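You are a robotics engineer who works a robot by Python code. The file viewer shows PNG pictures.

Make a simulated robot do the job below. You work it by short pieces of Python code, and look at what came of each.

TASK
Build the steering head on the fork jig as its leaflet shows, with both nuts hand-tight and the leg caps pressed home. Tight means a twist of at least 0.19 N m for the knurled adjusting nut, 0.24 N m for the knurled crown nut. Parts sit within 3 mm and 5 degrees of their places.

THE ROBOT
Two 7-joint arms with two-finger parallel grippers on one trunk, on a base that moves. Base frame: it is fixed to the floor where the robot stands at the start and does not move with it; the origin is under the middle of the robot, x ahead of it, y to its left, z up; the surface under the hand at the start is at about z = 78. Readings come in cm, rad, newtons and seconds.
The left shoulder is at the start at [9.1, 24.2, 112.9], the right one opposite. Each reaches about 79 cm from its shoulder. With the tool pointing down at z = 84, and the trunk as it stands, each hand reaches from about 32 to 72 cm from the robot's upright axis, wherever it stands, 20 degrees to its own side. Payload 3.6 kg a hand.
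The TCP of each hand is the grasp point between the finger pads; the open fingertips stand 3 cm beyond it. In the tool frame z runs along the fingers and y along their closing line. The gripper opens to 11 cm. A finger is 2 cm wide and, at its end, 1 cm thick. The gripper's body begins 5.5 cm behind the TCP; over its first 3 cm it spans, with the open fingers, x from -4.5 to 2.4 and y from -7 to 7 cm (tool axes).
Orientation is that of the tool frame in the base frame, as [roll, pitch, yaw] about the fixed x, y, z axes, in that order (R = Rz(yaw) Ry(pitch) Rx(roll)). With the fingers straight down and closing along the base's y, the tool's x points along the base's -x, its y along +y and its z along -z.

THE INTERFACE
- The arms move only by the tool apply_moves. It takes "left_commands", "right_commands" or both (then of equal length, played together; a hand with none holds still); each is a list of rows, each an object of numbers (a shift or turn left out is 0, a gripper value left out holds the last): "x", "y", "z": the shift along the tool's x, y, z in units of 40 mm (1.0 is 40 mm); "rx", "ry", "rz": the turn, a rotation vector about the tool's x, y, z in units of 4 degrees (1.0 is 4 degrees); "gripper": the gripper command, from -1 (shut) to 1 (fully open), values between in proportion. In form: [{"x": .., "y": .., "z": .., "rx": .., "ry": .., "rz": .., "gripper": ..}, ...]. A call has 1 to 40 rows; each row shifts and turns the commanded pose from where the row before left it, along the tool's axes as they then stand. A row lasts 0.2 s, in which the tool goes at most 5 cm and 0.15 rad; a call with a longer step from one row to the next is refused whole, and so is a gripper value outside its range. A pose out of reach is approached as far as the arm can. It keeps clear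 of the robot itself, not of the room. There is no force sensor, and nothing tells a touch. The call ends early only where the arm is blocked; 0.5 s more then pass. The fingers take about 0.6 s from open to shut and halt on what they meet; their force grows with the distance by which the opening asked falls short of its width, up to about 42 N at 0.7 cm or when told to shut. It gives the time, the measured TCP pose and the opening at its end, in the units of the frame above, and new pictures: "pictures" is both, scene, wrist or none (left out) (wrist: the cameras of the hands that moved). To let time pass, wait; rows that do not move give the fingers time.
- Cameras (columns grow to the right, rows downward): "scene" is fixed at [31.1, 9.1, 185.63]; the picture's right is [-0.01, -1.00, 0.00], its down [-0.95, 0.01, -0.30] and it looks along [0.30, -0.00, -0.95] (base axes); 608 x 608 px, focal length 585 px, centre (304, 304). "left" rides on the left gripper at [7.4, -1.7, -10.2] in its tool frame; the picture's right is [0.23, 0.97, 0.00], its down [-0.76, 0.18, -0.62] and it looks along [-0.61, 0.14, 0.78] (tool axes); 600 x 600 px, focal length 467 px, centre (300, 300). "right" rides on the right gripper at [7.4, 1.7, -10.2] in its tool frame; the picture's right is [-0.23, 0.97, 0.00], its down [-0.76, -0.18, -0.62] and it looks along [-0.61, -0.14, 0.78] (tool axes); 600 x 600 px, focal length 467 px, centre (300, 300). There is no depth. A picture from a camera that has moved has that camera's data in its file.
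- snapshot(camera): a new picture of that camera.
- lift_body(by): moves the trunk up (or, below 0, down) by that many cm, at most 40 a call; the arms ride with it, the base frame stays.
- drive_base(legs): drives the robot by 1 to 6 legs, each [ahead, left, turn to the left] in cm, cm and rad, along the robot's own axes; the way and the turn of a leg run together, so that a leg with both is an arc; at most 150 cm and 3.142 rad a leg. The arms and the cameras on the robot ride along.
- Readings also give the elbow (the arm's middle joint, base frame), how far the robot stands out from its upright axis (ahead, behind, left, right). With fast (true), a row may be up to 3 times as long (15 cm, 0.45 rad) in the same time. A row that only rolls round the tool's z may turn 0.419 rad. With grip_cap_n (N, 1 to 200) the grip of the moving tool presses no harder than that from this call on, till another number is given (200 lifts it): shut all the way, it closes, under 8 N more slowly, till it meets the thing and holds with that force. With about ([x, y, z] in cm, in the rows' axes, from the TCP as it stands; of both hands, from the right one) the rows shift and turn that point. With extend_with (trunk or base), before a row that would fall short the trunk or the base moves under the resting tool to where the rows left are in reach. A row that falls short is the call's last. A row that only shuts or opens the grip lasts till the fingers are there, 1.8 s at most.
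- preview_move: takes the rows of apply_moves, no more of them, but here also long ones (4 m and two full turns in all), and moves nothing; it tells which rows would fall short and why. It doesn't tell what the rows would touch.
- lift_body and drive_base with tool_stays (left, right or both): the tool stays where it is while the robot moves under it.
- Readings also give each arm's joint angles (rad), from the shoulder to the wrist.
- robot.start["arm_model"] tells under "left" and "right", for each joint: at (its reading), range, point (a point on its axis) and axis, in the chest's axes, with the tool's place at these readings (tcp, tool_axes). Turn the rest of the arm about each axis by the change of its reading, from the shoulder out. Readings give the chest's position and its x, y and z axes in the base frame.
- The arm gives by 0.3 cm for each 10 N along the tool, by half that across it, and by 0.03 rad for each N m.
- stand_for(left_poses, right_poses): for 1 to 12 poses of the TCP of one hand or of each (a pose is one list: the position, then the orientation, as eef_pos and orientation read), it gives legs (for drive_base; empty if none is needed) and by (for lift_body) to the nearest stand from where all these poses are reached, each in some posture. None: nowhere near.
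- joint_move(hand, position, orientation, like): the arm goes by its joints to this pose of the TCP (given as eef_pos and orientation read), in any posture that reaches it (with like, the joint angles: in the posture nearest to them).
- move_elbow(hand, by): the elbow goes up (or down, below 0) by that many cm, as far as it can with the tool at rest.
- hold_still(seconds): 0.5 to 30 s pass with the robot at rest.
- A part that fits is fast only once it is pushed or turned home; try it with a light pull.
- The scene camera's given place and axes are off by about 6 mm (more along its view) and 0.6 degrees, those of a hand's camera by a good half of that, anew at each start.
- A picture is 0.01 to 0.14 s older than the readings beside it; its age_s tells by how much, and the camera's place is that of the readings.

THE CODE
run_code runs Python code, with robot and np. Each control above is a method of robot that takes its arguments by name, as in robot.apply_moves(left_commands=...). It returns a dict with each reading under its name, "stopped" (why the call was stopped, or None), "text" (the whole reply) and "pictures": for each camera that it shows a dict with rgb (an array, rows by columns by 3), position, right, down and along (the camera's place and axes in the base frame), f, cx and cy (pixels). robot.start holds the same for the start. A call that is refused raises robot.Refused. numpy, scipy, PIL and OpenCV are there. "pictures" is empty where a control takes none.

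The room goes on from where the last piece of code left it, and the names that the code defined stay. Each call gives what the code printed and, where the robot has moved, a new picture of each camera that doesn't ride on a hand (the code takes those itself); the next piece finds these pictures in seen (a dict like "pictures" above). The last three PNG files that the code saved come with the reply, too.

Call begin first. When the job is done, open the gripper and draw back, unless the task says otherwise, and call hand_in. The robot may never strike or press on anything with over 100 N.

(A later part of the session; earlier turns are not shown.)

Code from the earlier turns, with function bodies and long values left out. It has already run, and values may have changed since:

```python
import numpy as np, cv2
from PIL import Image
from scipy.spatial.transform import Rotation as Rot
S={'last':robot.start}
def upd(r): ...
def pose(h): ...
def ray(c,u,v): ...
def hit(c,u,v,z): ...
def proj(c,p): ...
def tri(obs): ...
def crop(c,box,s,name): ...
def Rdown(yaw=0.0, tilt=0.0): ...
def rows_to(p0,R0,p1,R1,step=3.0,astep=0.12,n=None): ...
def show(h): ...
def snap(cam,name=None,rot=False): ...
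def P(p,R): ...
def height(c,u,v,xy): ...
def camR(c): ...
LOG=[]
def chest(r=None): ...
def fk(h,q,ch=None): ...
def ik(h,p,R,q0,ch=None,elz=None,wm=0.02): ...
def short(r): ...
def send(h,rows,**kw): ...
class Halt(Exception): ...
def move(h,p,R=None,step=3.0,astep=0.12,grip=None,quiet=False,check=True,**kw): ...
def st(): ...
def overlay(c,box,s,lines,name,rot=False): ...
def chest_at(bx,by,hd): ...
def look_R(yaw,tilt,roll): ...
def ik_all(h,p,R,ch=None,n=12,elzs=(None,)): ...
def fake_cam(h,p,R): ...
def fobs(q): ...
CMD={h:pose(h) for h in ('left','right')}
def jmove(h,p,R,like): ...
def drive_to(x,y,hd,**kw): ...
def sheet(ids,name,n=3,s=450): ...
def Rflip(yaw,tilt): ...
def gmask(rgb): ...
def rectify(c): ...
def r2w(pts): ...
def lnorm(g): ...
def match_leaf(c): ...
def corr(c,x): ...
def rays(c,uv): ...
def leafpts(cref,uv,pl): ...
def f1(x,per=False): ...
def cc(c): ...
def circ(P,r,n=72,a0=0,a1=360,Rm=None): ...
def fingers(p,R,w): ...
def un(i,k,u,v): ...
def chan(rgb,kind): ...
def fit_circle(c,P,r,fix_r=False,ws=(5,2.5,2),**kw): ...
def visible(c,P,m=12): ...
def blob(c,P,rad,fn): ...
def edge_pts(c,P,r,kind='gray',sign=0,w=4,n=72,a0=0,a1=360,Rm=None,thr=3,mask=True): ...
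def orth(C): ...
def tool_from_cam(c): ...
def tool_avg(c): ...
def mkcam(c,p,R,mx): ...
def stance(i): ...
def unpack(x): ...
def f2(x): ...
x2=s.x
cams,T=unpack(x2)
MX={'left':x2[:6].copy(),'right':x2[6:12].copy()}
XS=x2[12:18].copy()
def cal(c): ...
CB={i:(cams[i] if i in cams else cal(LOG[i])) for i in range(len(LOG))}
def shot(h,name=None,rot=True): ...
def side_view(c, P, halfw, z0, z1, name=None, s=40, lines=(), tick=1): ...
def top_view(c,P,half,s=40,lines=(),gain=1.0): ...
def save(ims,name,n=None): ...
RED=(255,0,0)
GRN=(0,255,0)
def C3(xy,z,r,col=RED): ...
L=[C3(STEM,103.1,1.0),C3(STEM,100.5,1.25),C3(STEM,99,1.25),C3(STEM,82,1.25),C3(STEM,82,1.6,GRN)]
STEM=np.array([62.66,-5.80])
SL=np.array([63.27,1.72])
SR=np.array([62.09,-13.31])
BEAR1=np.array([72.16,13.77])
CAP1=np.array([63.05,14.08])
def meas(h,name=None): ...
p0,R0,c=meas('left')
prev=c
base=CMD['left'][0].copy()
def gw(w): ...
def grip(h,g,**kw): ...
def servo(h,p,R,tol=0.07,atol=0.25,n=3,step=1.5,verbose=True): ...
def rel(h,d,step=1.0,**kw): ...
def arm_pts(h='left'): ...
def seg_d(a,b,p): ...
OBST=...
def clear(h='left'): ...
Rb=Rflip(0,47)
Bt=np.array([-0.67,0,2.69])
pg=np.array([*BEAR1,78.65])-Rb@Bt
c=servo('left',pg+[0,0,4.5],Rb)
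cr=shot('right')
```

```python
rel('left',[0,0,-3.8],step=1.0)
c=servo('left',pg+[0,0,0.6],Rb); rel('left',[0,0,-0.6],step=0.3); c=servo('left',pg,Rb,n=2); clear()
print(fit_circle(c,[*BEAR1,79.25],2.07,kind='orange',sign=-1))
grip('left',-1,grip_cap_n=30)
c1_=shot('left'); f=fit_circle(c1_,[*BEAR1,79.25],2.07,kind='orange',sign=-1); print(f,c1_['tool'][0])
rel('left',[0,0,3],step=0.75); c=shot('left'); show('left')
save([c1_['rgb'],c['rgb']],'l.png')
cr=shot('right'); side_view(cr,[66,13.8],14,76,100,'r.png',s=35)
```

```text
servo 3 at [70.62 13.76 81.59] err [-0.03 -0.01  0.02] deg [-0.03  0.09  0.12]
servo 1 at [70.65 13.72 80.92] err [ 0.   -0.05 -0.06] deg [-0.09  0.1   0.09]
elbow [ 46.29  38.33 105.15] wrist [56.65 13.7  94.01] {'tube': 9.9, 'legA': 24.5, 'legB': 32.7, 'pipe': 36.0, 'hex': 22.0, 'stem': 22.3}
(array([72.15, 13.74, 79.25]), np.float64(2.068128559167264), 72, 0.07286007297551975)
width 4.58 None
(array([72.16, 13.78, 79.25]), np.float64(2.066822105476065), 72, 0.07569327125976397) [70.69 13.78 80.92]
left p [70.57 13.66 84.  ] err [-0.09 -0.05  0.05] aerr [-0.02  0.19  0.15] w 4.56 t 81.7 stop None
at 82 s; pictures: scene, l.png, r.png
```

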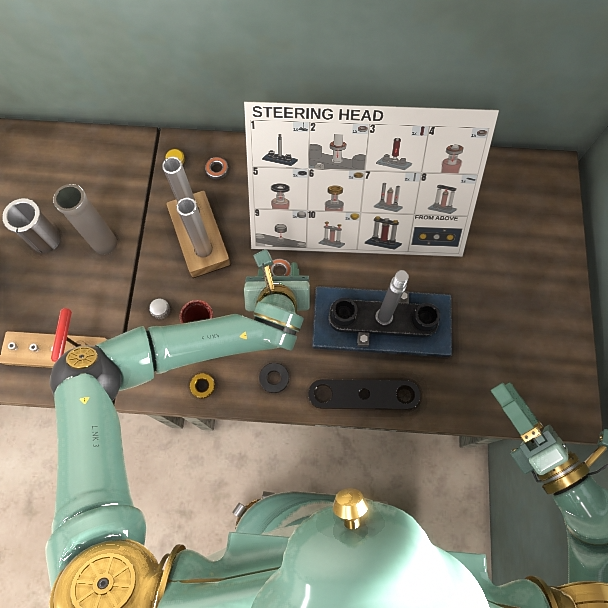

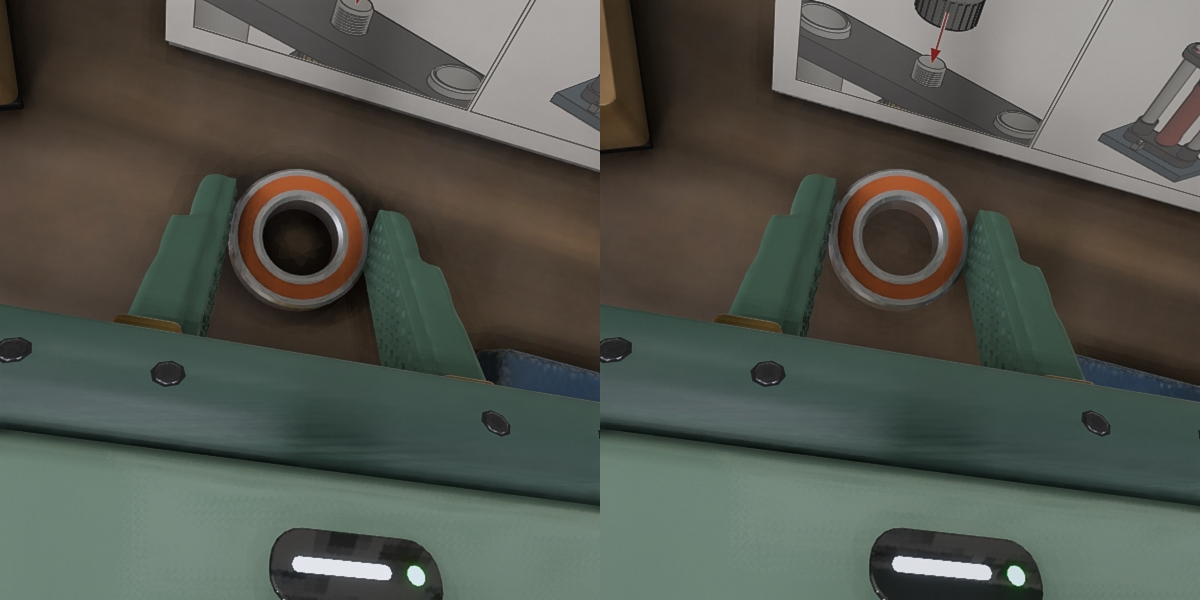

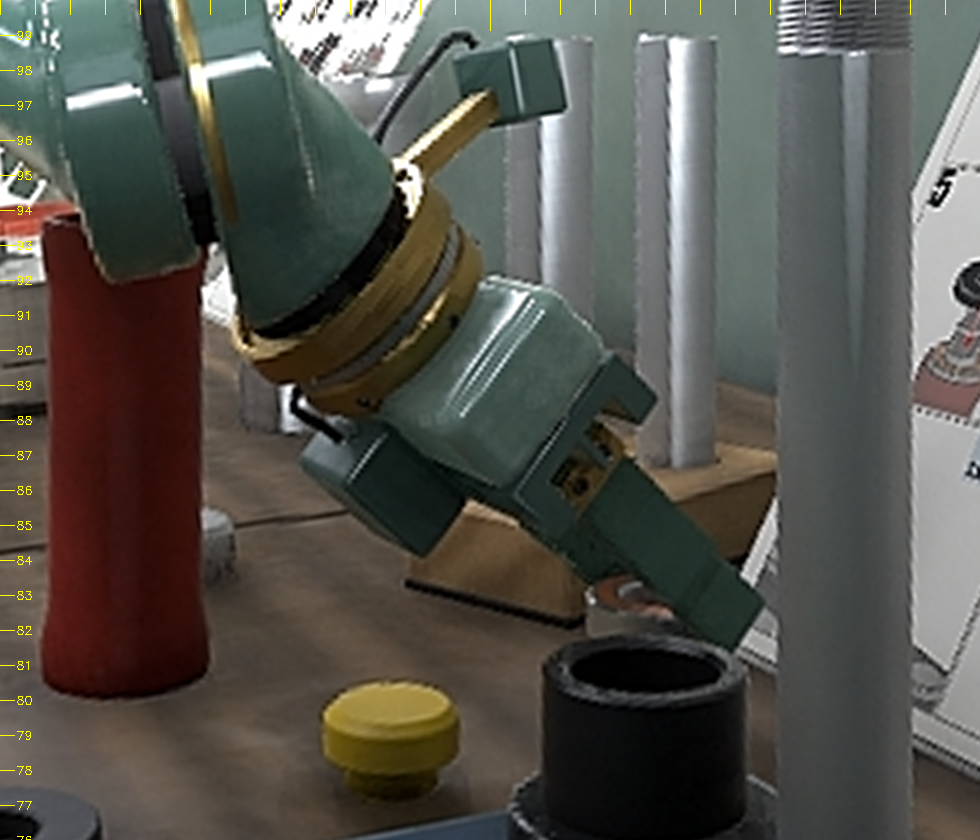

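```python
pt,Rt=c1_['tool']; Bh=Rt.T@(f[0]-pt); Nh=Rt.T@np.array([0,0,1.]); print('in hand',Bh,Nh)
for r_ in (1.3,1.45,2.33): print(fit_circle(c1_,f[0],r_,ws=(2.5,2)))
def target(Ph,R,W): return np.array(W,float)-R@Ph
move('left',[64,12,109],Rb,step=2.5,quiet=True)
move('left',target(Bh,Rb,[*STEM,107]),Rb,step=2.5,quiet=True); clear()
move('left',target(Bh,Rb,[*STEM,105.0]),Rb,step=1,quiet=True)
c=servo('left',target(Bh,Rb,[*STEM,105.0]),Rb)
pb=c['tool'][0]+c['tool'][1]@Bh; print('bearing',fit_circle(c,pb,2.07,kind='orange',sign=-1),pb)
a=top_view(c,[*STEM,103.2],3.2,110,[C3(STEM,103.2,0.9),C3(STEM,103.8,1.3,GRN)])
cr=shot('right'); b=side_view(cr,STEM,4,99,108,s=78,lines=[C3(STEM,103.1,1.0),C3(STEM,103.8,2.35,GRN)])
save([a,b],'a.png'); st()
```

```text
in hand [-0.21 -0.01  2.21] [ 0.73  0.   -0.68]
(array([72.12, 13.81, 79.25]), np.float64(1.2578503924827578), 72, 0.07349723299405889)
(array([72.15, 13.79, 79.25]), np.float64(1.3979804861271572), 58, 0.0696917501319882)
(array([72.12, 13.8 , 79.25]), np.float64(2.3308679422881378), 46, 0.11789809167121966)
elbow [ 51.54  22.56 120.24] wrist [ 47.05  -5.99 121.79] {'tube': 29.4, 'legA': 33.6, 'legB': 40.2, 'pipe': 45.9, 'hex': 41.7, 'stem': 24.2}
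servo 3 at [ 61.24  -5.79 106.65] err [ 0.06  0.01 -0.01] deg [-0.06  0.29 -0.34]
bearing (array([ 62.71,  -5.8 , 104.98]), np.float64(2.066766870002973), 72, 0.10647656456871613) [ 62.71  -5.8  104.98]
left [61.13, -5.73, 106.66] q [1.648, 0.003, -1.541, 1.733, 1.503, -2.215, -0.644] elb [51.53, 23.47, 118.75] w 4.56
right [44.24, -22.54, 96.78] q [-0.541, 0.271, 0.326, 2.374, -1.686, 0.764, -0.276] elb [-0.93, -27.42, 95.35] w 10.98
base [12.09, 5.22, -0.097] out [53.1, 29.7, 29.5, 41.2] chest [16.67, 4.75, 120.73]
at 89 s; pictures: scene, a.png
```

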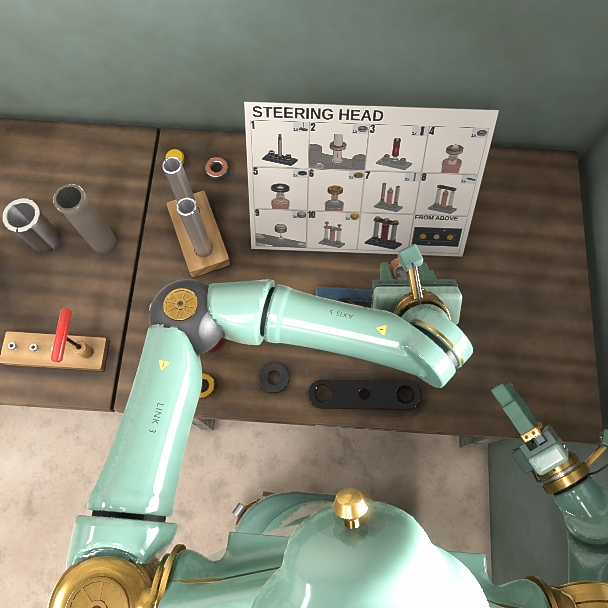

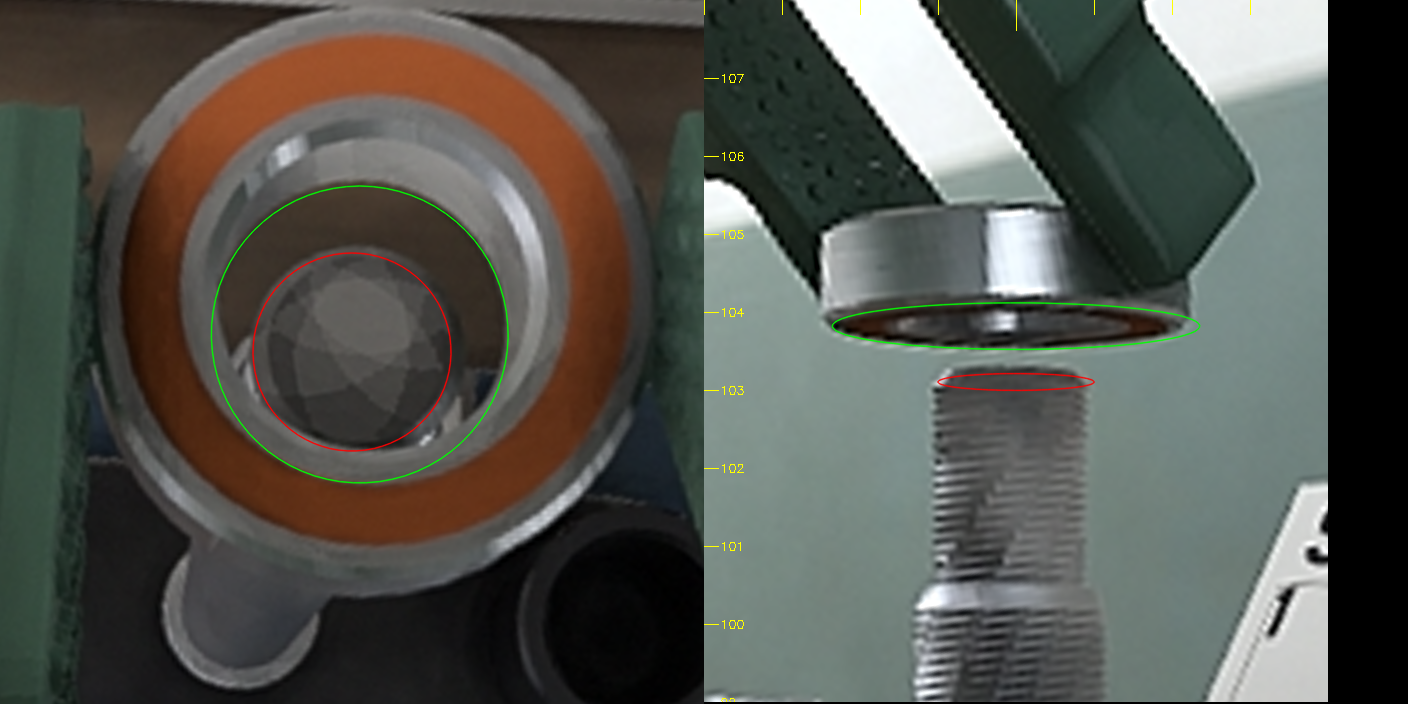

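```python
def bear_chk(c,Ph):
    p,R=c['tool']; pb=p+R@Ph; f=fit_circle(c,pb,2.07,kind='orange',sign=-1,ws=(6,3,2))
    return pb,(f[0][:2]-pb[:2],round(float(f[1]),3),f[2]) if f else None
def stepdown(h,Ph,R,xy,z,chk=None,step=0.4,k=0.6):
    # move the held point to height z, trimming the sideways error seen last
    pm,Rm,c=meas(h); cur=pm+Rm@Ph; d=np.array([k*(xy[0]-cur[0]),k*(xy[1]-cur[1]),z-cur[2]])
    a=Rot.from_matrix(R@Rm.T).as_rotvec()*0.4
    R2=Rot.from_rotvec(a).as_matrix()@CMD[h][1]
    move(h,CMD[h][0]+d+CMD[h][1]@Ph-R2@Ph,R2,step=step,quiet=True)
    pm,Rm,c=meas(h); cur=pm+Rm@Ph
    print('z %.2f'%z,'err',cur-[xy[0],xy[1],z],'lag',pm-CMD[h][0],'deg',np.degrees(Rot.from_matrix(Rm@R.T).as_rotvec()),'w',S['last'][h+'_gripper_width'],chk(c,Ph)[1] if chk else '')
    return cur[2]-z,c
for z in (103.5,102.4,102.0,101.6,101.2,100.7,100.0):
    e,c=stepdown('left',Bh,Rb,STEM,z,bear_chk)
    if e>0.3: break
a=top_view(c,[*STEM,z],3.2,110,[C3(STEM,z,1.25)])
cr=shot('right'); b=side_view(cr,STEM,4,96,105,s=78)
save([a,b],'a.png')
```

```text
z 103.50 err [-0.17 -0.01  0.06] lag [-0.19 -0.18  0.09] deg [-0.04  0.3  -0.34] w 4.56 (array([-0.,  0.]), 2.066, 72)
z 102.40 err [-0.08  0.04 -0.02] lag [-0.2  -0.16  0.07] deg [0.53 0.32 0.11] w 4.56 (array([-0.  ,  0.01]), 2.064, 72)
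z 102.00 err [ 0.11  0.12 -0.09] lag [-0.07 -0.05 -0.02] deg [ 0.03 -0.12  0.15] w 4.56 (array([0., 0.]), 2.068, 72)
z 101.60 err [ 0.03 -0.06  0.02] lag [-0.08 -0.16 -0.01] deg [ 0.02 -0.06  0.14] w 4.56 (array([0.  , 0.01]), 2.068, 72)
z 101.20 err [ 0.03 -0.14 -0.02] lag [-0.07 -0.28 -0.02] deg [ 0.01 -0.13  0.13] w 4.56 (array([0.  , 0.01]), 2.068, 72)
z 100.70 err [ 0.1  -0.    0.05] lag [ 0.02 -0.23  0.03] deg [-0.06 -0.09  0.02] w 4.56 (array([0., 0.]), 2.069, 66)
z 100.00 err [ 0.01 -0.01  0.09] lag [-0.02 -0.24  0.12] deg [-0.11 -0.17  0.11] w 4.56 (array([0., 0.]), 2.068, 55)
at 94 s; pictures: scene, a.png
```

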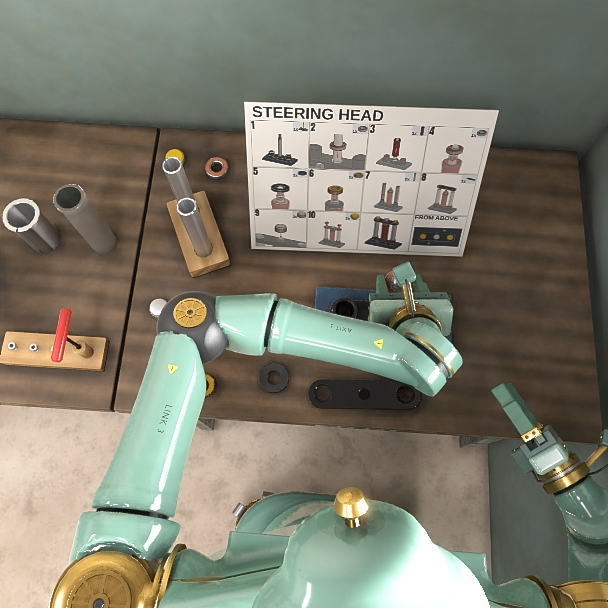

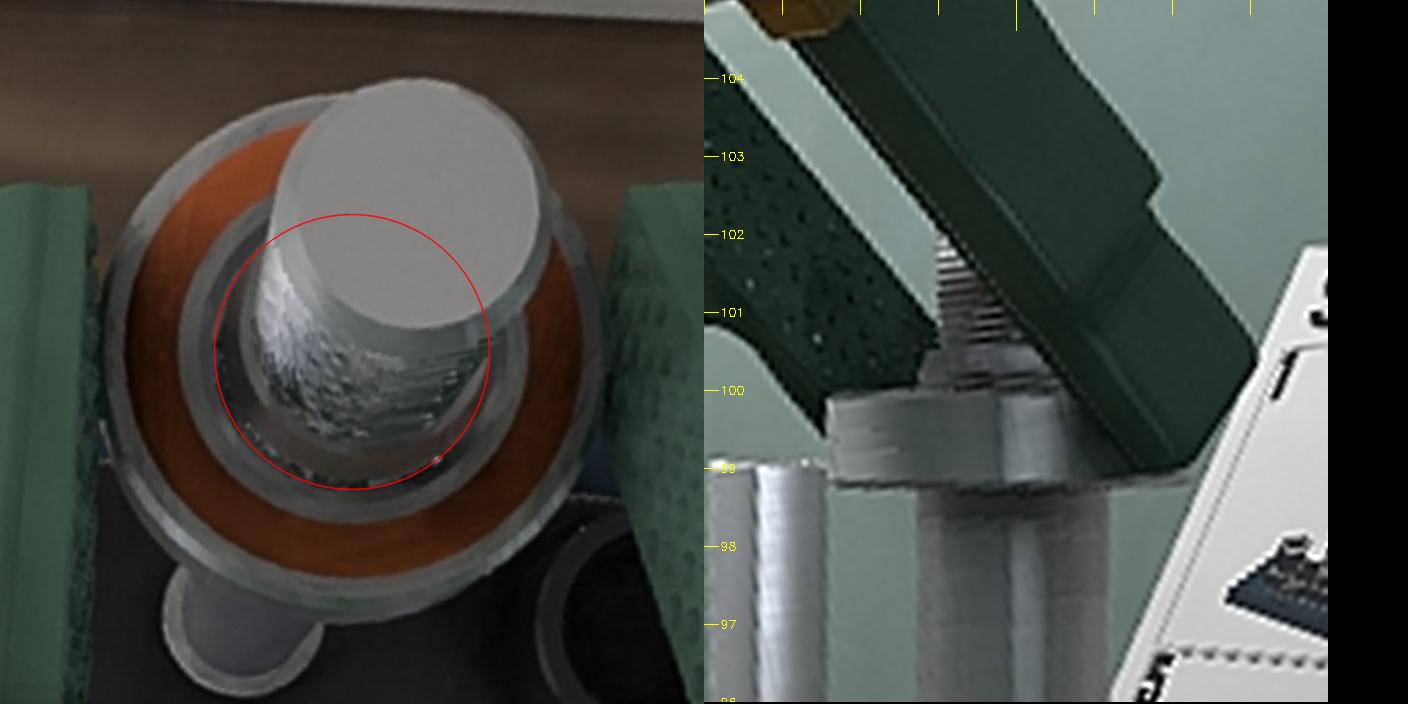

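```python
def slide(h,Ph,dz,step=0.5,chk=None,dxy=(0,0)):
    rel(h,[dxy[0],dxy[1],dz],step=step); pm,Rm,c=meas(h); cur=pm+Rm@Ph
    print('at',cur,'lag',pm-CMD[h][0],'deg',np.degrees(Rot.from_matrix(Rm@CMD[h][1].T).as_rotvec()),'w',S['last'][h+'_gripper_width'],chk(c,Ph)[1] if chk else '')
    return cur,pm-CMD[h][0],c
for dz in (-1,-2,-2,-2,-2):
    cur,lag,c=slide('left',Bh,dz,chk=bear_chk,dxy=(0,-0.05) if dz==-1 else (0,0))
    if lag[2]>0.45: break
clear()
cr=shot('right'); b=side_view(cr,STEM,12,80,112,s=25); save([c['rgb'],b],'a.png')
```

```text
at [62.69 -5.79 98.96] lag [ 0.   -0.17 -0.02] deg [ 0.01 -0.21  0.31] w 4.56 (array([0.  , 0.01]), 2.066, 54)
at [62.66 -5.85 97.1 ] lag [-0.03 -0.23  0.12] deg [ 0.04 -0.3   0.29] w 4.56 (array([0.  , 0.01]), 2.066, 50)
at [62.72 -5.83 95.02] lag [ 0.05 -0.2   0.05] deg [-0.06  0.07  0.15] w 4.56 (array([0., 0.]), 2.065, 49)
at [62.68 -5.8  93.  ] lag [ 0.01 -0.18  0.04] deg [0.06 0.16 0.29] w 4.56 (array([0.  , 0.01]), 2.065, 51)
at [62.68 -5.87 91.06] lag [ 0.   -0.25  0.09] deg [-0.13 -0.04  0.18] w 4.56 (array([-0.,  0.]), 2.065, 50)
elbow [ 50.09  22.69 110.69] wrist [ 47.22  -5.69 105.75] {'tube': 21.1, 'legA': 29.8, 'legB': 37.4, 'pipe': 42.6, 'hex': 36.1, 'stem': 15.7}
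at 100 s; pictures: scene, a.png
```

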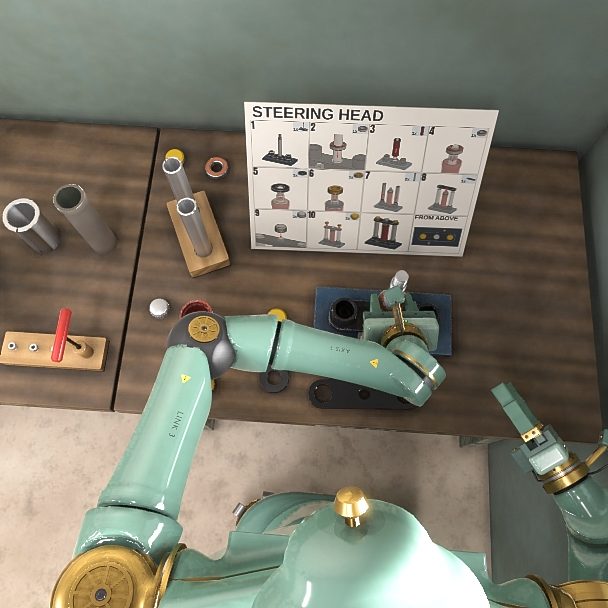

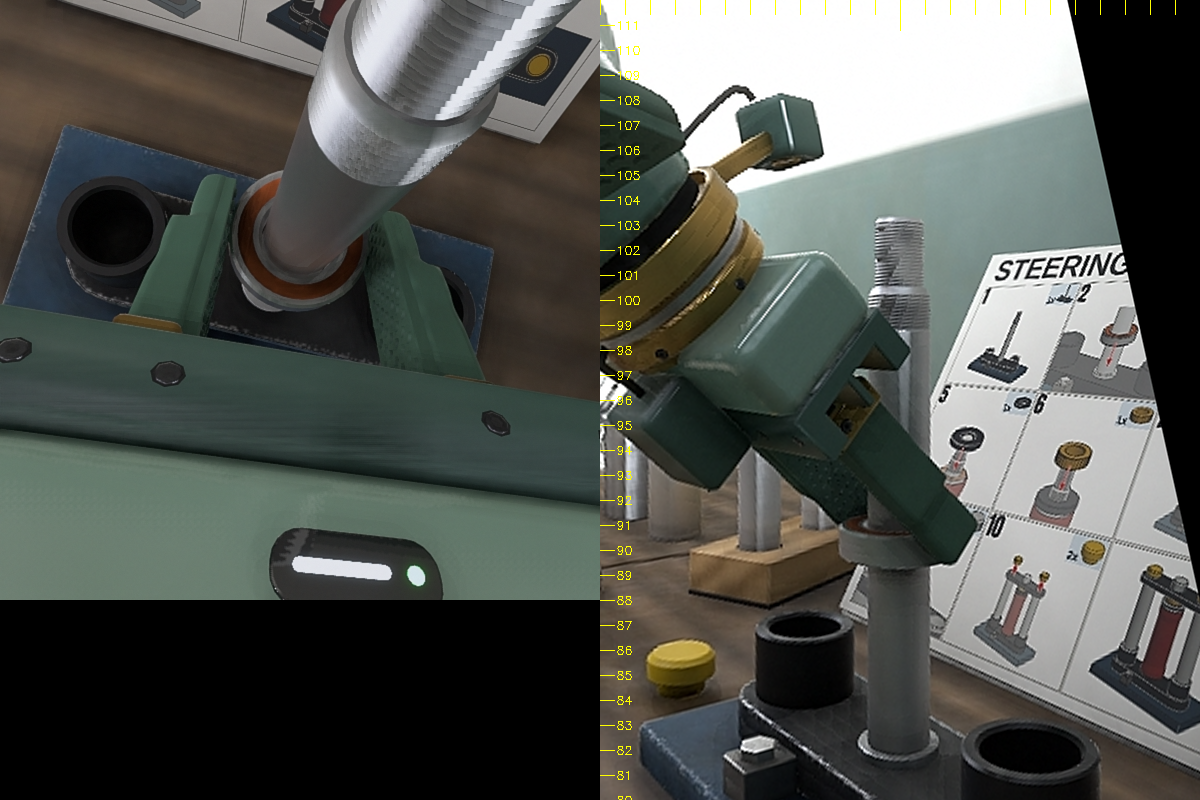

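```python
for dz in (-2,-2,-2,-1.0,-0.35,-0.25,-0.25,-0.2):
    cur,lag,c=slide('left',Bh,dz,chk=bear_chk,step=0.5 if dz<-0.5 else 0.15)
    if lag[2]>0.38: break
clear()
cr=shot('right'); b=side_view(cr,STEM,6,79,89,s=60,lines=[C3(STEM,82.25,2.35,GRN)]); save([c['rgb'],b],'a.png')
```

```text
at [62.59 -5.9  88.89] lag [-0.09 -0.28 -0.08] deg [ 0.04 -0.04  0.31] w 4.56 (array([0.  , 0.01]), 2.066, 51)
at [62.66 -5.87 87.08] lag [-0.02 -0.25  0.1 ] deg [ 0.05 -0.18  0.29] w 4.56 (array([-0.,  0.]), 2.064, 49)
at [62.62 -5.79 84.94] lag [-0.06 -0.16 -0.03] deg [-0.07 -0.03  0.21] w 4.56 (array([0.  , 0.01]), 2.066, 50)
at [62.6  -5.87 83.78] lag [-0.08 -0.25 -0.2 ] deg [ 0.04 -0.07  0.29] w 4.56 (array([0., 0.]), 2.066, 50)
at [62.68 -5.85 83.69] lag [ 0.01 -0.22  0.07] deg [-0.02 -0.04  0.21] w 4.56 (array([0., 0.]), 2.066, 51)
at [62.72 -5.88 83.67] lag [ 0.03 -0.26  0.29] deg [-0.01 -0.3   0.28] w 4.56 (array([0., 0.]), 2.066, 50)
at [62.67 -5.84 83.62] lag [-0.02 -0.22  0.48] deg [-0.09 -0.68  0.28] w 4.56 (array([0.01, 0.  ]), 2.065, 51)
elbow [ 48.29  21.68 107.12] wrist [47.01 -5.78 98.07] {'tube': 19.4, 'legA': 30.5, 'legB': 38.4, 'pipe': 43.4, 'hex': 35.6, 'stem': 16.3}
at 106 s; pictures: scene, a.png
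```

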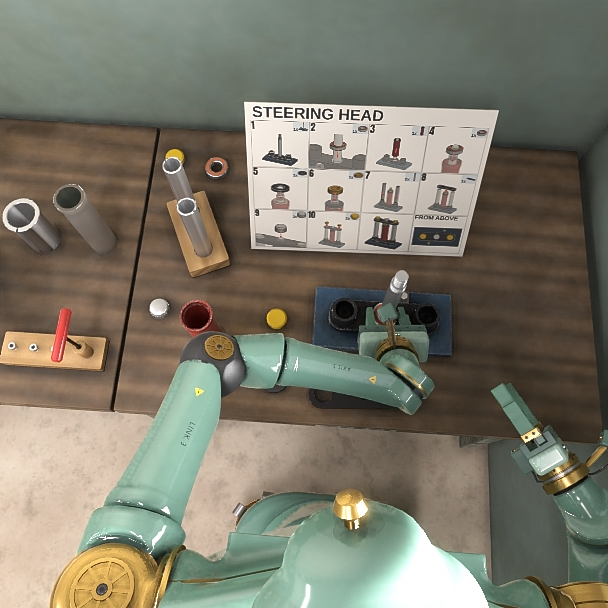

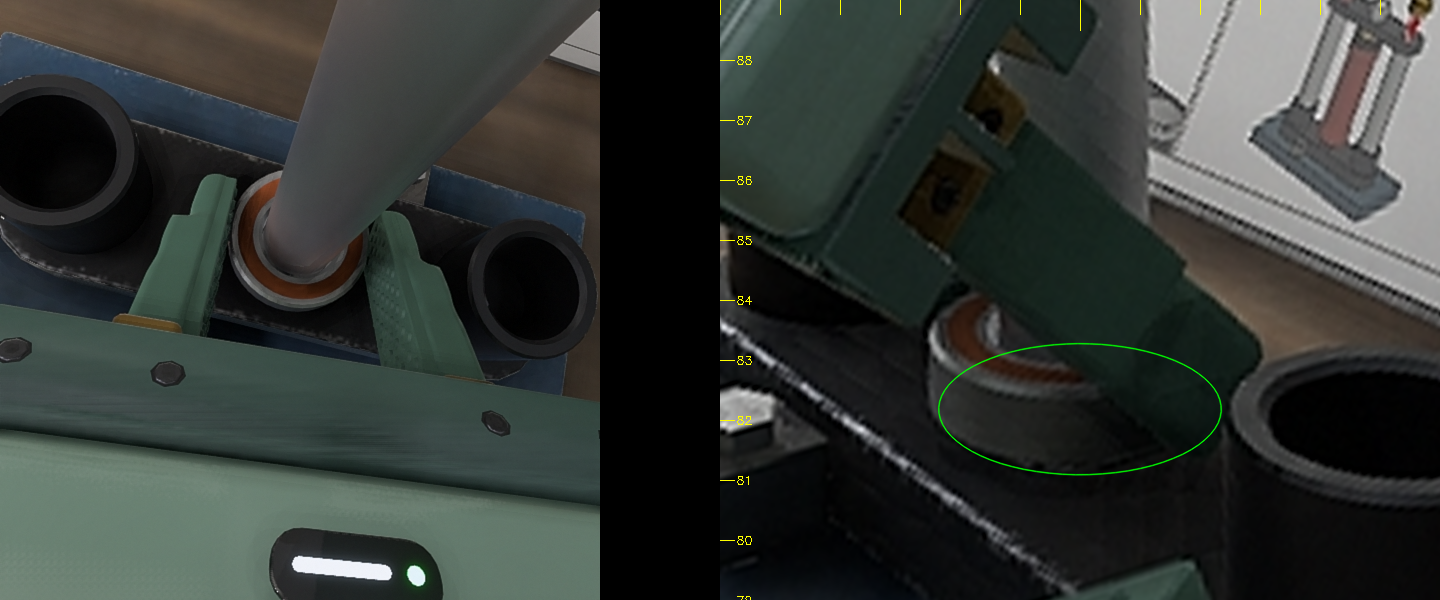

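```python
rel('left',[0,0,0.4],step=0.3)
grip('left',gw(5.6))
rel('left',[-2,0,2.5],step=1); rel('left',[-4,0,6],step=2)
grip('left',gw(9))
c=shot('left'); print(fit_circle(c,[*STEM,83.6],2.07,kind='orange',sign=-1))
move('left',[54,4,104],Rb,quiet=True)
cr=shot('right'); b=side_view(cr,STEM,6,79,89,s=60,lines=[C3(STEM,82.4,2.35,GRN)]); save([c['rgb'],b],'a.png')
TUBE=np.array([59.8,27.0])
save([side_view(CB[i],TUBE,4,76,95,s=45,lines=[C3(TUBE,78,2.7),C3(TUBE,92.4,2.7)]) for i in (16,17,7,11)],'b.png')
for z in (92,92.5,93):
    print(z,[(i,np.round(f[0][:2],2).tolist(),round(float(f[1]),2),f[2]) for i in (4,5,6,7,10,11,14,15) for f in [fit_circle(CB[i],[*TUBE,z],2.65,kind='red',sign=-1,ws=(9,4,2),thr=2)] if f])
```

```text
width 5.59 None
width 8.98 None
(array([62.73, -5.86, 83.6 ]), np.float64(2.0748954187969377), 54, 0.06020858087555497)
92 [(4, [60.71, 27.08], 2.81, 45), (5, [60.66, 27.29], 2.83, 44), (6, [60.51, 27.19], 2.83, 47), (7, [60.36, 27.07], 2.96, 30), (10, [60.45, 26.84], 2.82, 44), (11, [60.33, 26.55], 2.81, 46), (14, [60.24, 26.73], 2.8, 44), (15, [60.05, 27.0], 2.81, 21)]
92.5 [(4, [60.31, 27.05], 2.77, 45), (5, [60.29, 27.16], 2.77, 44), (6, [60.25, 27.13], 2.75, 50), (7, [60.27, 27.08], 2.74, 55), (10, [60.2, 26.96], 2.78, 44), (11, [60.13, 26.76], 2.77, 45), (14, [60.08, 26.89], 2.76, 44), (15, [60.29, 26.94], 2.75, 52)]
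93 [(4, [59.91, 27.03], 2.73, 45), (5, [59.92, 27.02], 2.72, 44), (6, [59.96, 27.06], 2.7, 50), (7, [59.98, 27.06], 2.69, 55), (10, [59.96, 27.08], 2.73, 44), (11, [59.93, 26.97], 2.72, 45), (14, [59.93, 27.06], 2.72, 44), (15, [59.97, 27.02], 2.7, 52)]
at 112 s; pictures: scene, a.png, b.png
```

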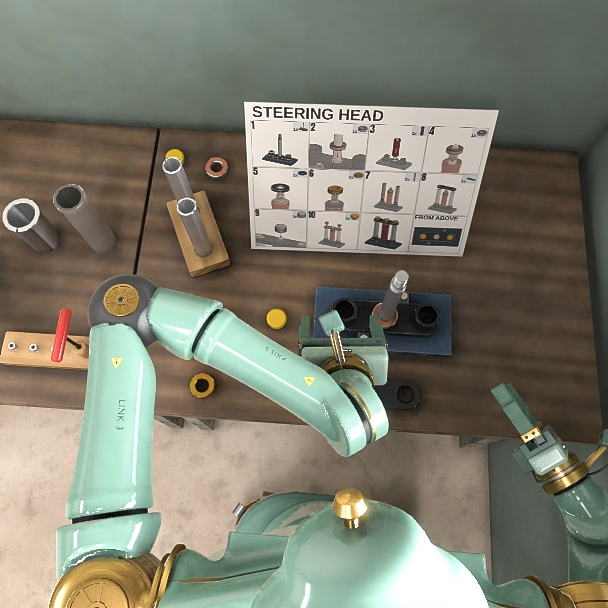

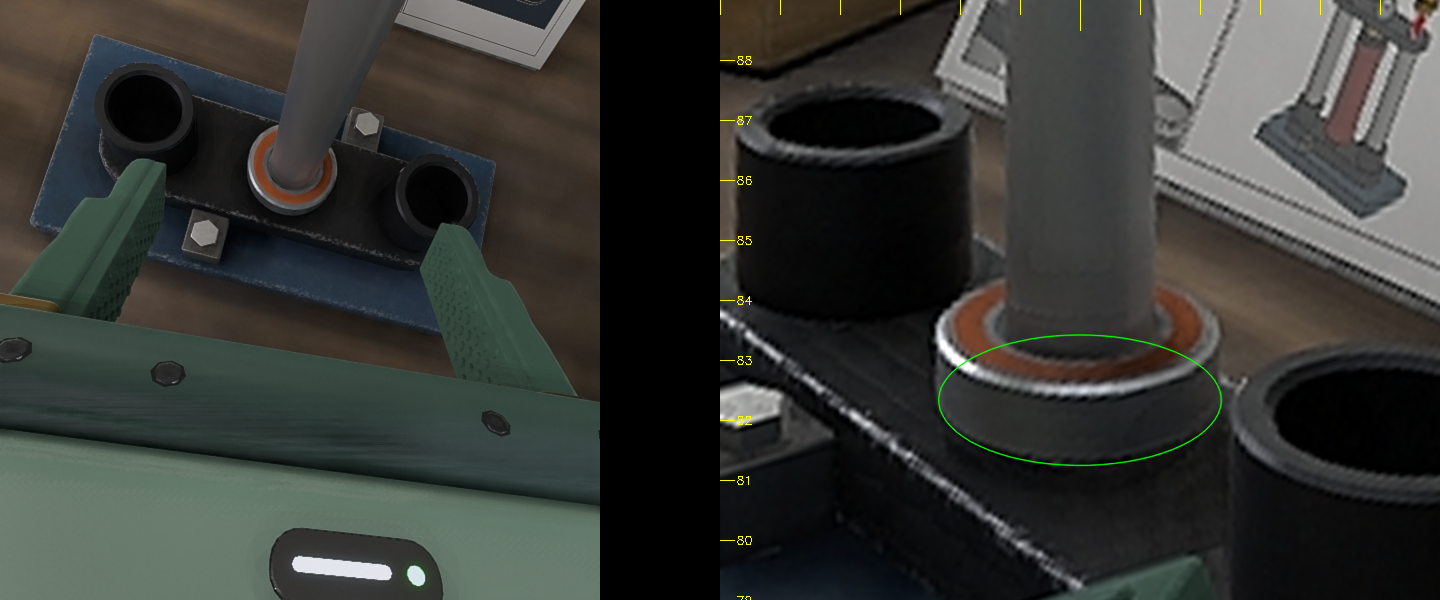

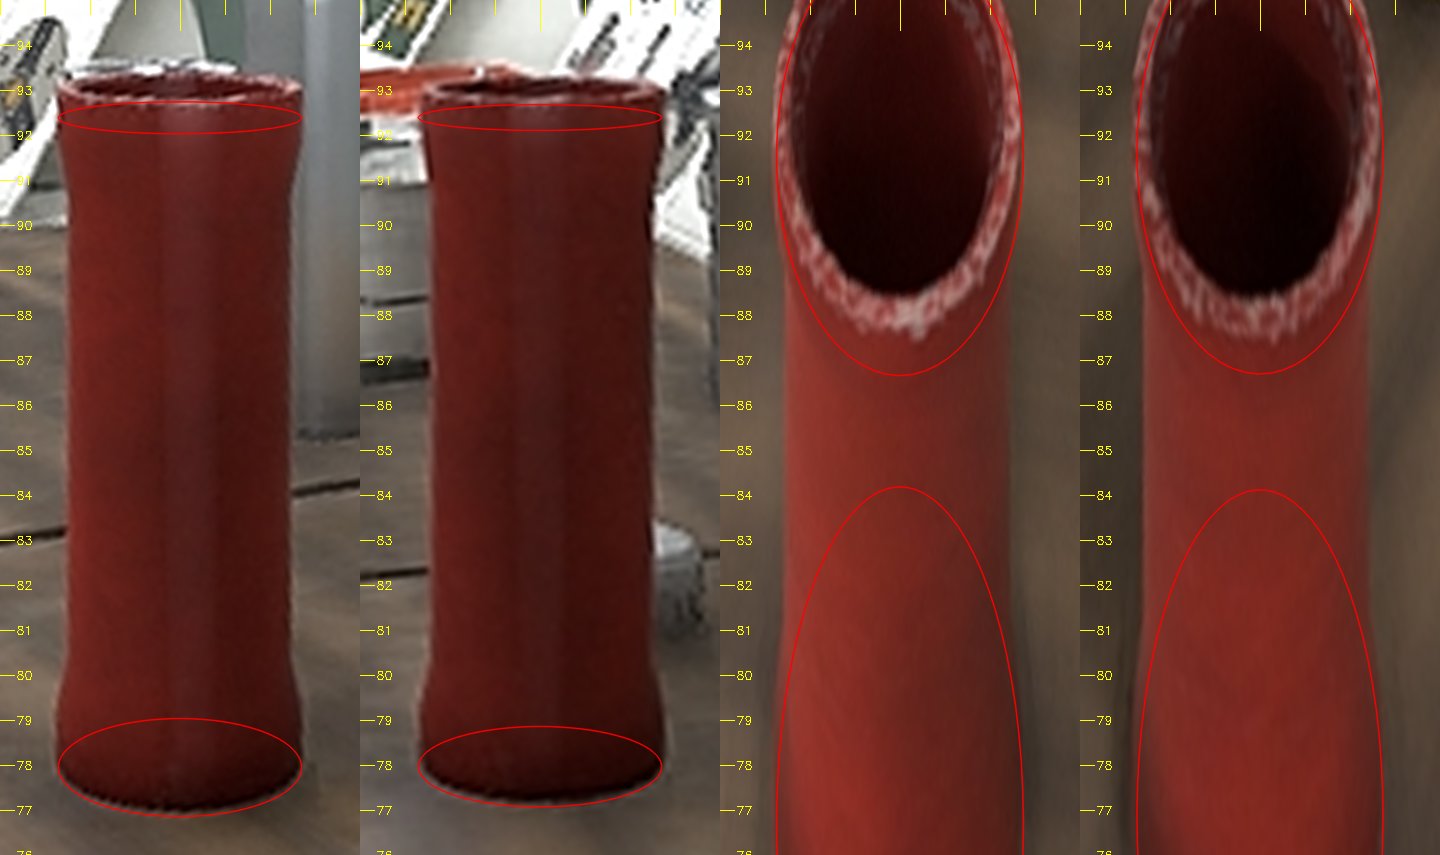

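```python
TUBE=np.array([59.92,27.04]); Rt_=Rdown(-45,0)
move('left',[57,18,107],Rdown(-120,0),quiet=True)
move('left',[*TUBE,102],Rt_,quiet=True,grip=gw(7.6)); clear()
c=servo('left',[*TUBE,98],Rt_)
print(fit_circle(c,[*TUBE,93.05],2.7,kind='red',sign=-1,ws=(6,3,2),thr=2))
save([np.rot90(c['rgb'],2),top_view(c,[*TUBE,93.05],4,75,[C3(TUBE,93.05,2.72),C3(TUBE,93.05,2.38,GRN)],1.3)],'a.png')
p0_,R0_=CMD['left']
print(robot.preview_move(left_commands=rows_to(p0_,R0_,[*TUBE,121],Rt_,n=1)+rows_to(np.array([*TUBE,121]),Rt_,[*STEM,121],Rt_,n=1)+rows_to(np.array([*STEM,121]),Rt_,[*STEM,98],Rt_,n=1))['text']); st()
```

```text
elbow [ 43.16  50.68 121.93] wrist [ 59.82  27.02 121.05] {'tube': 28.7, 'legA': 27.9, 'legB': 33.4, 'pipe': 38.6, 'hex': 32.0, 'stem': 37.6}
servo 3 at [59.96 27.04 97.9 ] err [ 0.04 -0.   -0.1 ] deg [ 0.05  0.23 -0.18]
(array([59.89, 26.98, 93.05]), np.float64(2.6876130159654394), 47, 0.22739547901571255)
every row is in reach
left [60.01, 26.96, 97.85] q [1.703, 0.956, -1.676, 1.916, 2.089, -1.777, 0.817] elb [43.2, 50.73, 119.84] w 7.58
right [44.46, -22.44, 96.92] q [-0.541, 0.272, 0.33, 2.384, -1.691, 0.764, -0.265] elb [-0.75, -27.24, 95.2] w 10.98
base [12.09, 5.22, -0.097] out [51.3, 29.7, 54.8, 41.2] chest [16.77, 4.81, 120.34]
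at 119 s; pictures: scene, a.png
```

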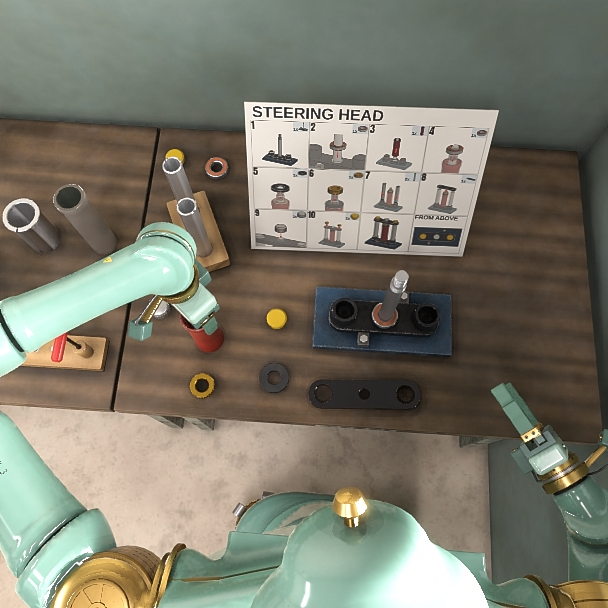

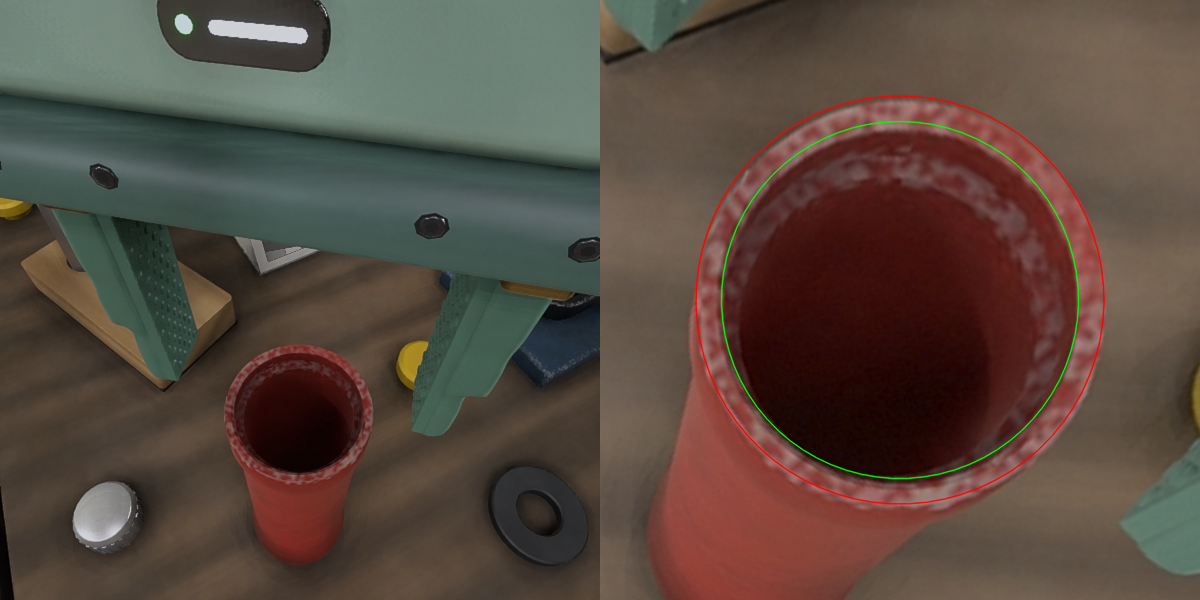

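```python
TUBE=np.array([59.90,27.01])
rel('left',[0,0,-3.5],step=1); c=servo('left',[*TUBE,94.35],Rt_)
grip('left',-1,grip_cap_n=200)
c1_=shot('left'); pt,Rt=c1_['tool']; f=fit_circle(c1_,[*TUBE,93.05],2.7,kind='red',sign=-1,ws=(6,3,2),thr=2); print(f,pt)
Th=Rt.T@(np.array([*TUBE,93.05])-pt); Tb=Rt.T@(np.array([*TUBE,78.05])-pt); print(Th,Tb)
rel('left',[0,0,3],step=0.75); c=shot('left'); show('left')
save([np.rot90(c1_['rgb'],2),np.rot90(c['rgb'],2)],'l.png')
```

```text
servo 3 at [59.93 27.06 94.33] err [ 0.03  0.05 -0.02] deg [-0.   -0.31  0.39]
width 5.41 None
(array([59.89, 27.06, 93.05]), np.float64(2.675087305381119), 42, 0.22613926576858867) [59.89 27.08 94.37]
[-0.06 -0.04  1.32] [-0.05 -0.03 16.32]
left p [59.89 27.01 97.39] err [-0.31 -0.07  0.06] aerr [0.13 0.2  0.  ] w 5.42 t 124.2 stop None
at 124 s; pictures: scene, l.png
```

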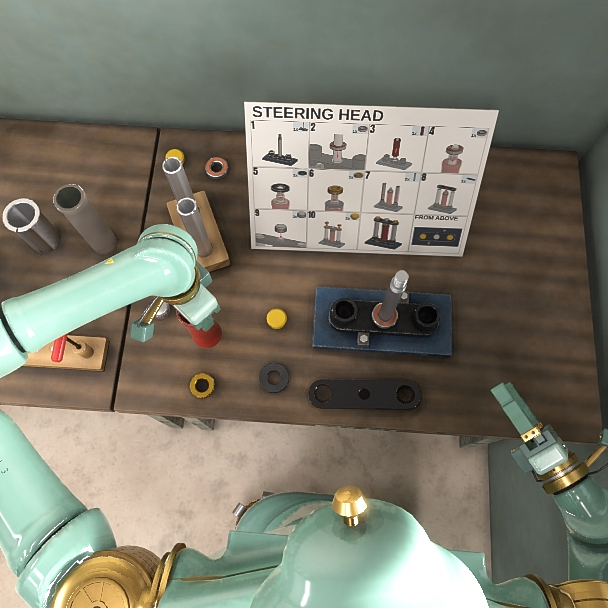

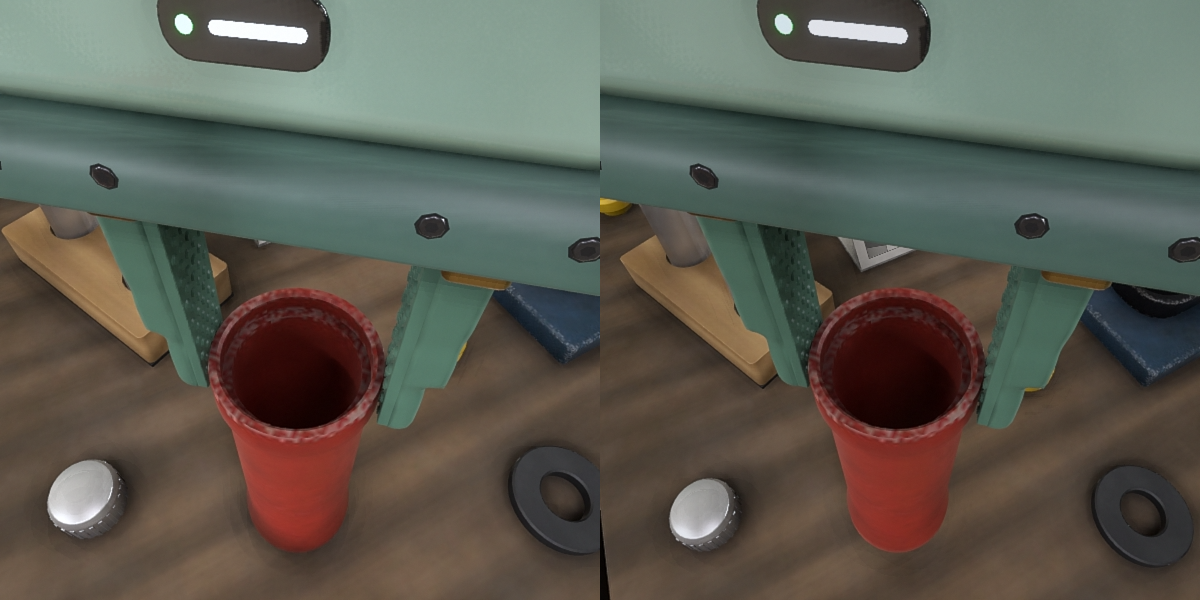

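```python
move('left',[59.9,24,121.5],Rt_,step=2.5,quiet=True)
move('left',target(Tb,Rt_,[*STEM,105]),Rt_,step=2,quiet=True); st()
c=servo('left',target(Tb,Rt_,[*STEM,104.6]),Rt_,tol=0.12,n=2)
def two(c,z0,z1,lines,hw=4,s=60,P=None):
    P=STEM if P is None else P
    cr=shot('right'); return [side_view(cr,P,hw,z0,z1,s=s,lines=lines),side_view(c,P,hw,z0-4,z1-4,s=s,lines=lines)]
pb=c['tool'][0]+c['tool'][1]@Tb
save(two(c,99,110,[C3(pb,pb[2],2.72,GRN),C3(STEM,103.1,1.0)])+[np.rot90(c['rgb'],2)],'a.png')
```

```text
left [62.38, -5.72, 121.39] q [2.112, -0.173, -1.557, 0.803, 2.733, -2.272, 1.152] elb [47.39, 17.88, 132.84] w 5.44
right [44.5, -22.48, 96.89] q [-0.539, 0.269, 0.323, 2.368, -1.682, 0.764, -0.286] elb [-0.94, -26.97, 95.38] w 10.98
base [12.09, 5.22, -0.097] out [56.8, 29.7, 30.3, 41.2] chest [16.6, 4.72, 120.89]
servo 1 at [ 62.65  -5.75 121.  ] err [ 0.01 -0.01  0.09] deg [-0.04  0.11  0.2 ]
at 131 s; pictures: scene, a.png
```

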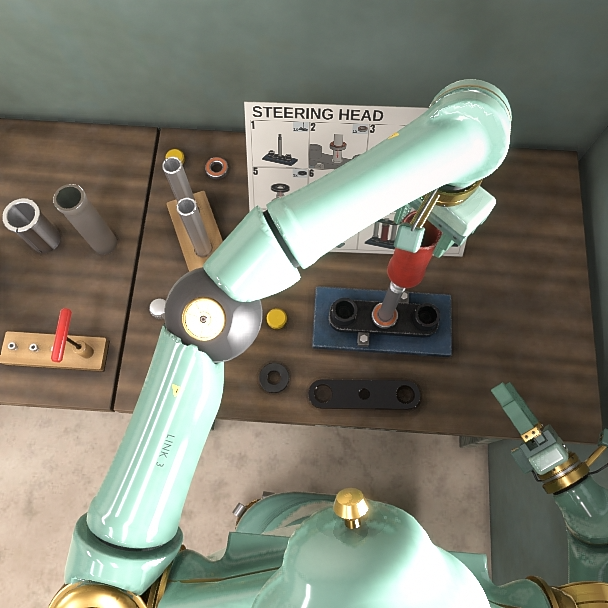

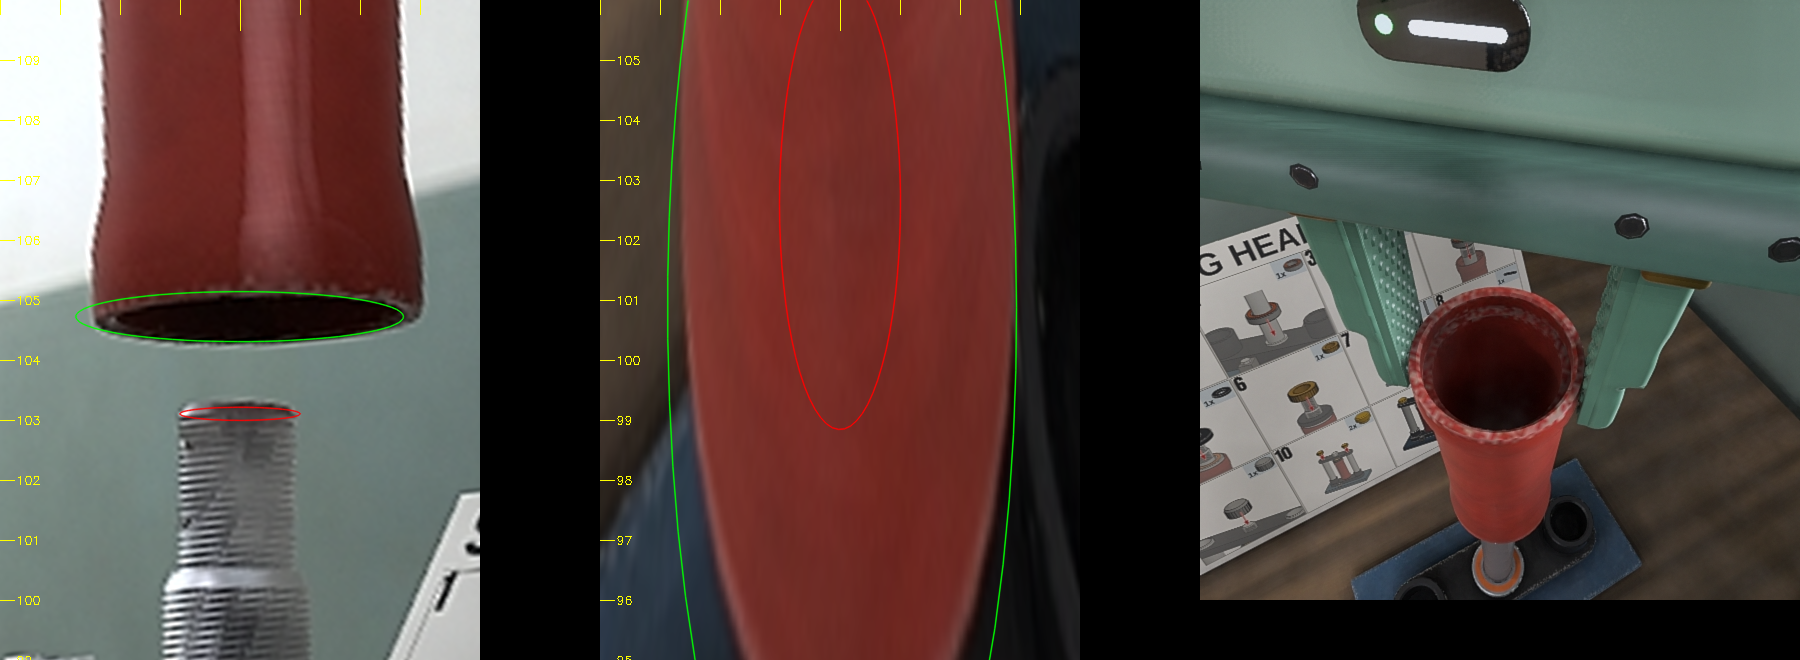

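```python
move('left',CMD['left'][0]+[-0.15,0.2,-3],step=1,quiet=True)
move('left',CMD['left'][0]+[0,0,-16],step=1.5,quiet=True)
c=servo('left',target(Tb,Rt_,[STEM[0]-0.15,STEM[1]+0.2,84.7]),Rt_,tol=0.12,n=2)
def cam_az(c,P): d=c['position'][:2]-P[:2]; return np.degrees(np.arctan2(d[1],d[0]))
def tube_bottom(c,cr,P):
    out=[]
    for k in (c,cr):
        az=cam_az(k,P); out.append(fit_circle(k,P,2.72,fix_r=True,kind='red',sign=-1,a0=az-85,a1=az+85,ws=(10,4,2),thr=2))
    return out
pb=c['tool'][0]+c['tool'][1]@Tb; cr=shot('right'); fs=tube_bottom(c,cr,pb); print(pb,fs)
L=[C3(fs[0][0],pb[2],2.72,GRN),C3(STEM,83.6,2.35)]
save([side_view(cr,STEM,4,80,90,s=70,lines=L),top_view(c,[*STEM,pb[2]],5,70,L)],'a.png')
```

```text
servo 2 at [ 62.43  -5.53 101.02] err [-0.06  0.    0.  ] deg [ 0.07 -0.26  0.22]
[62.52 -5.58 84.7 ] [(array([62.73, -5.78, 84.7 ]), 2.72, 61, 0.23671455741966344), (array([62.47, -5.8 , 84.7 ]), 2.72, 49, 0.5543442416715403)]
at 137 s; pictures: scene, a.png
```

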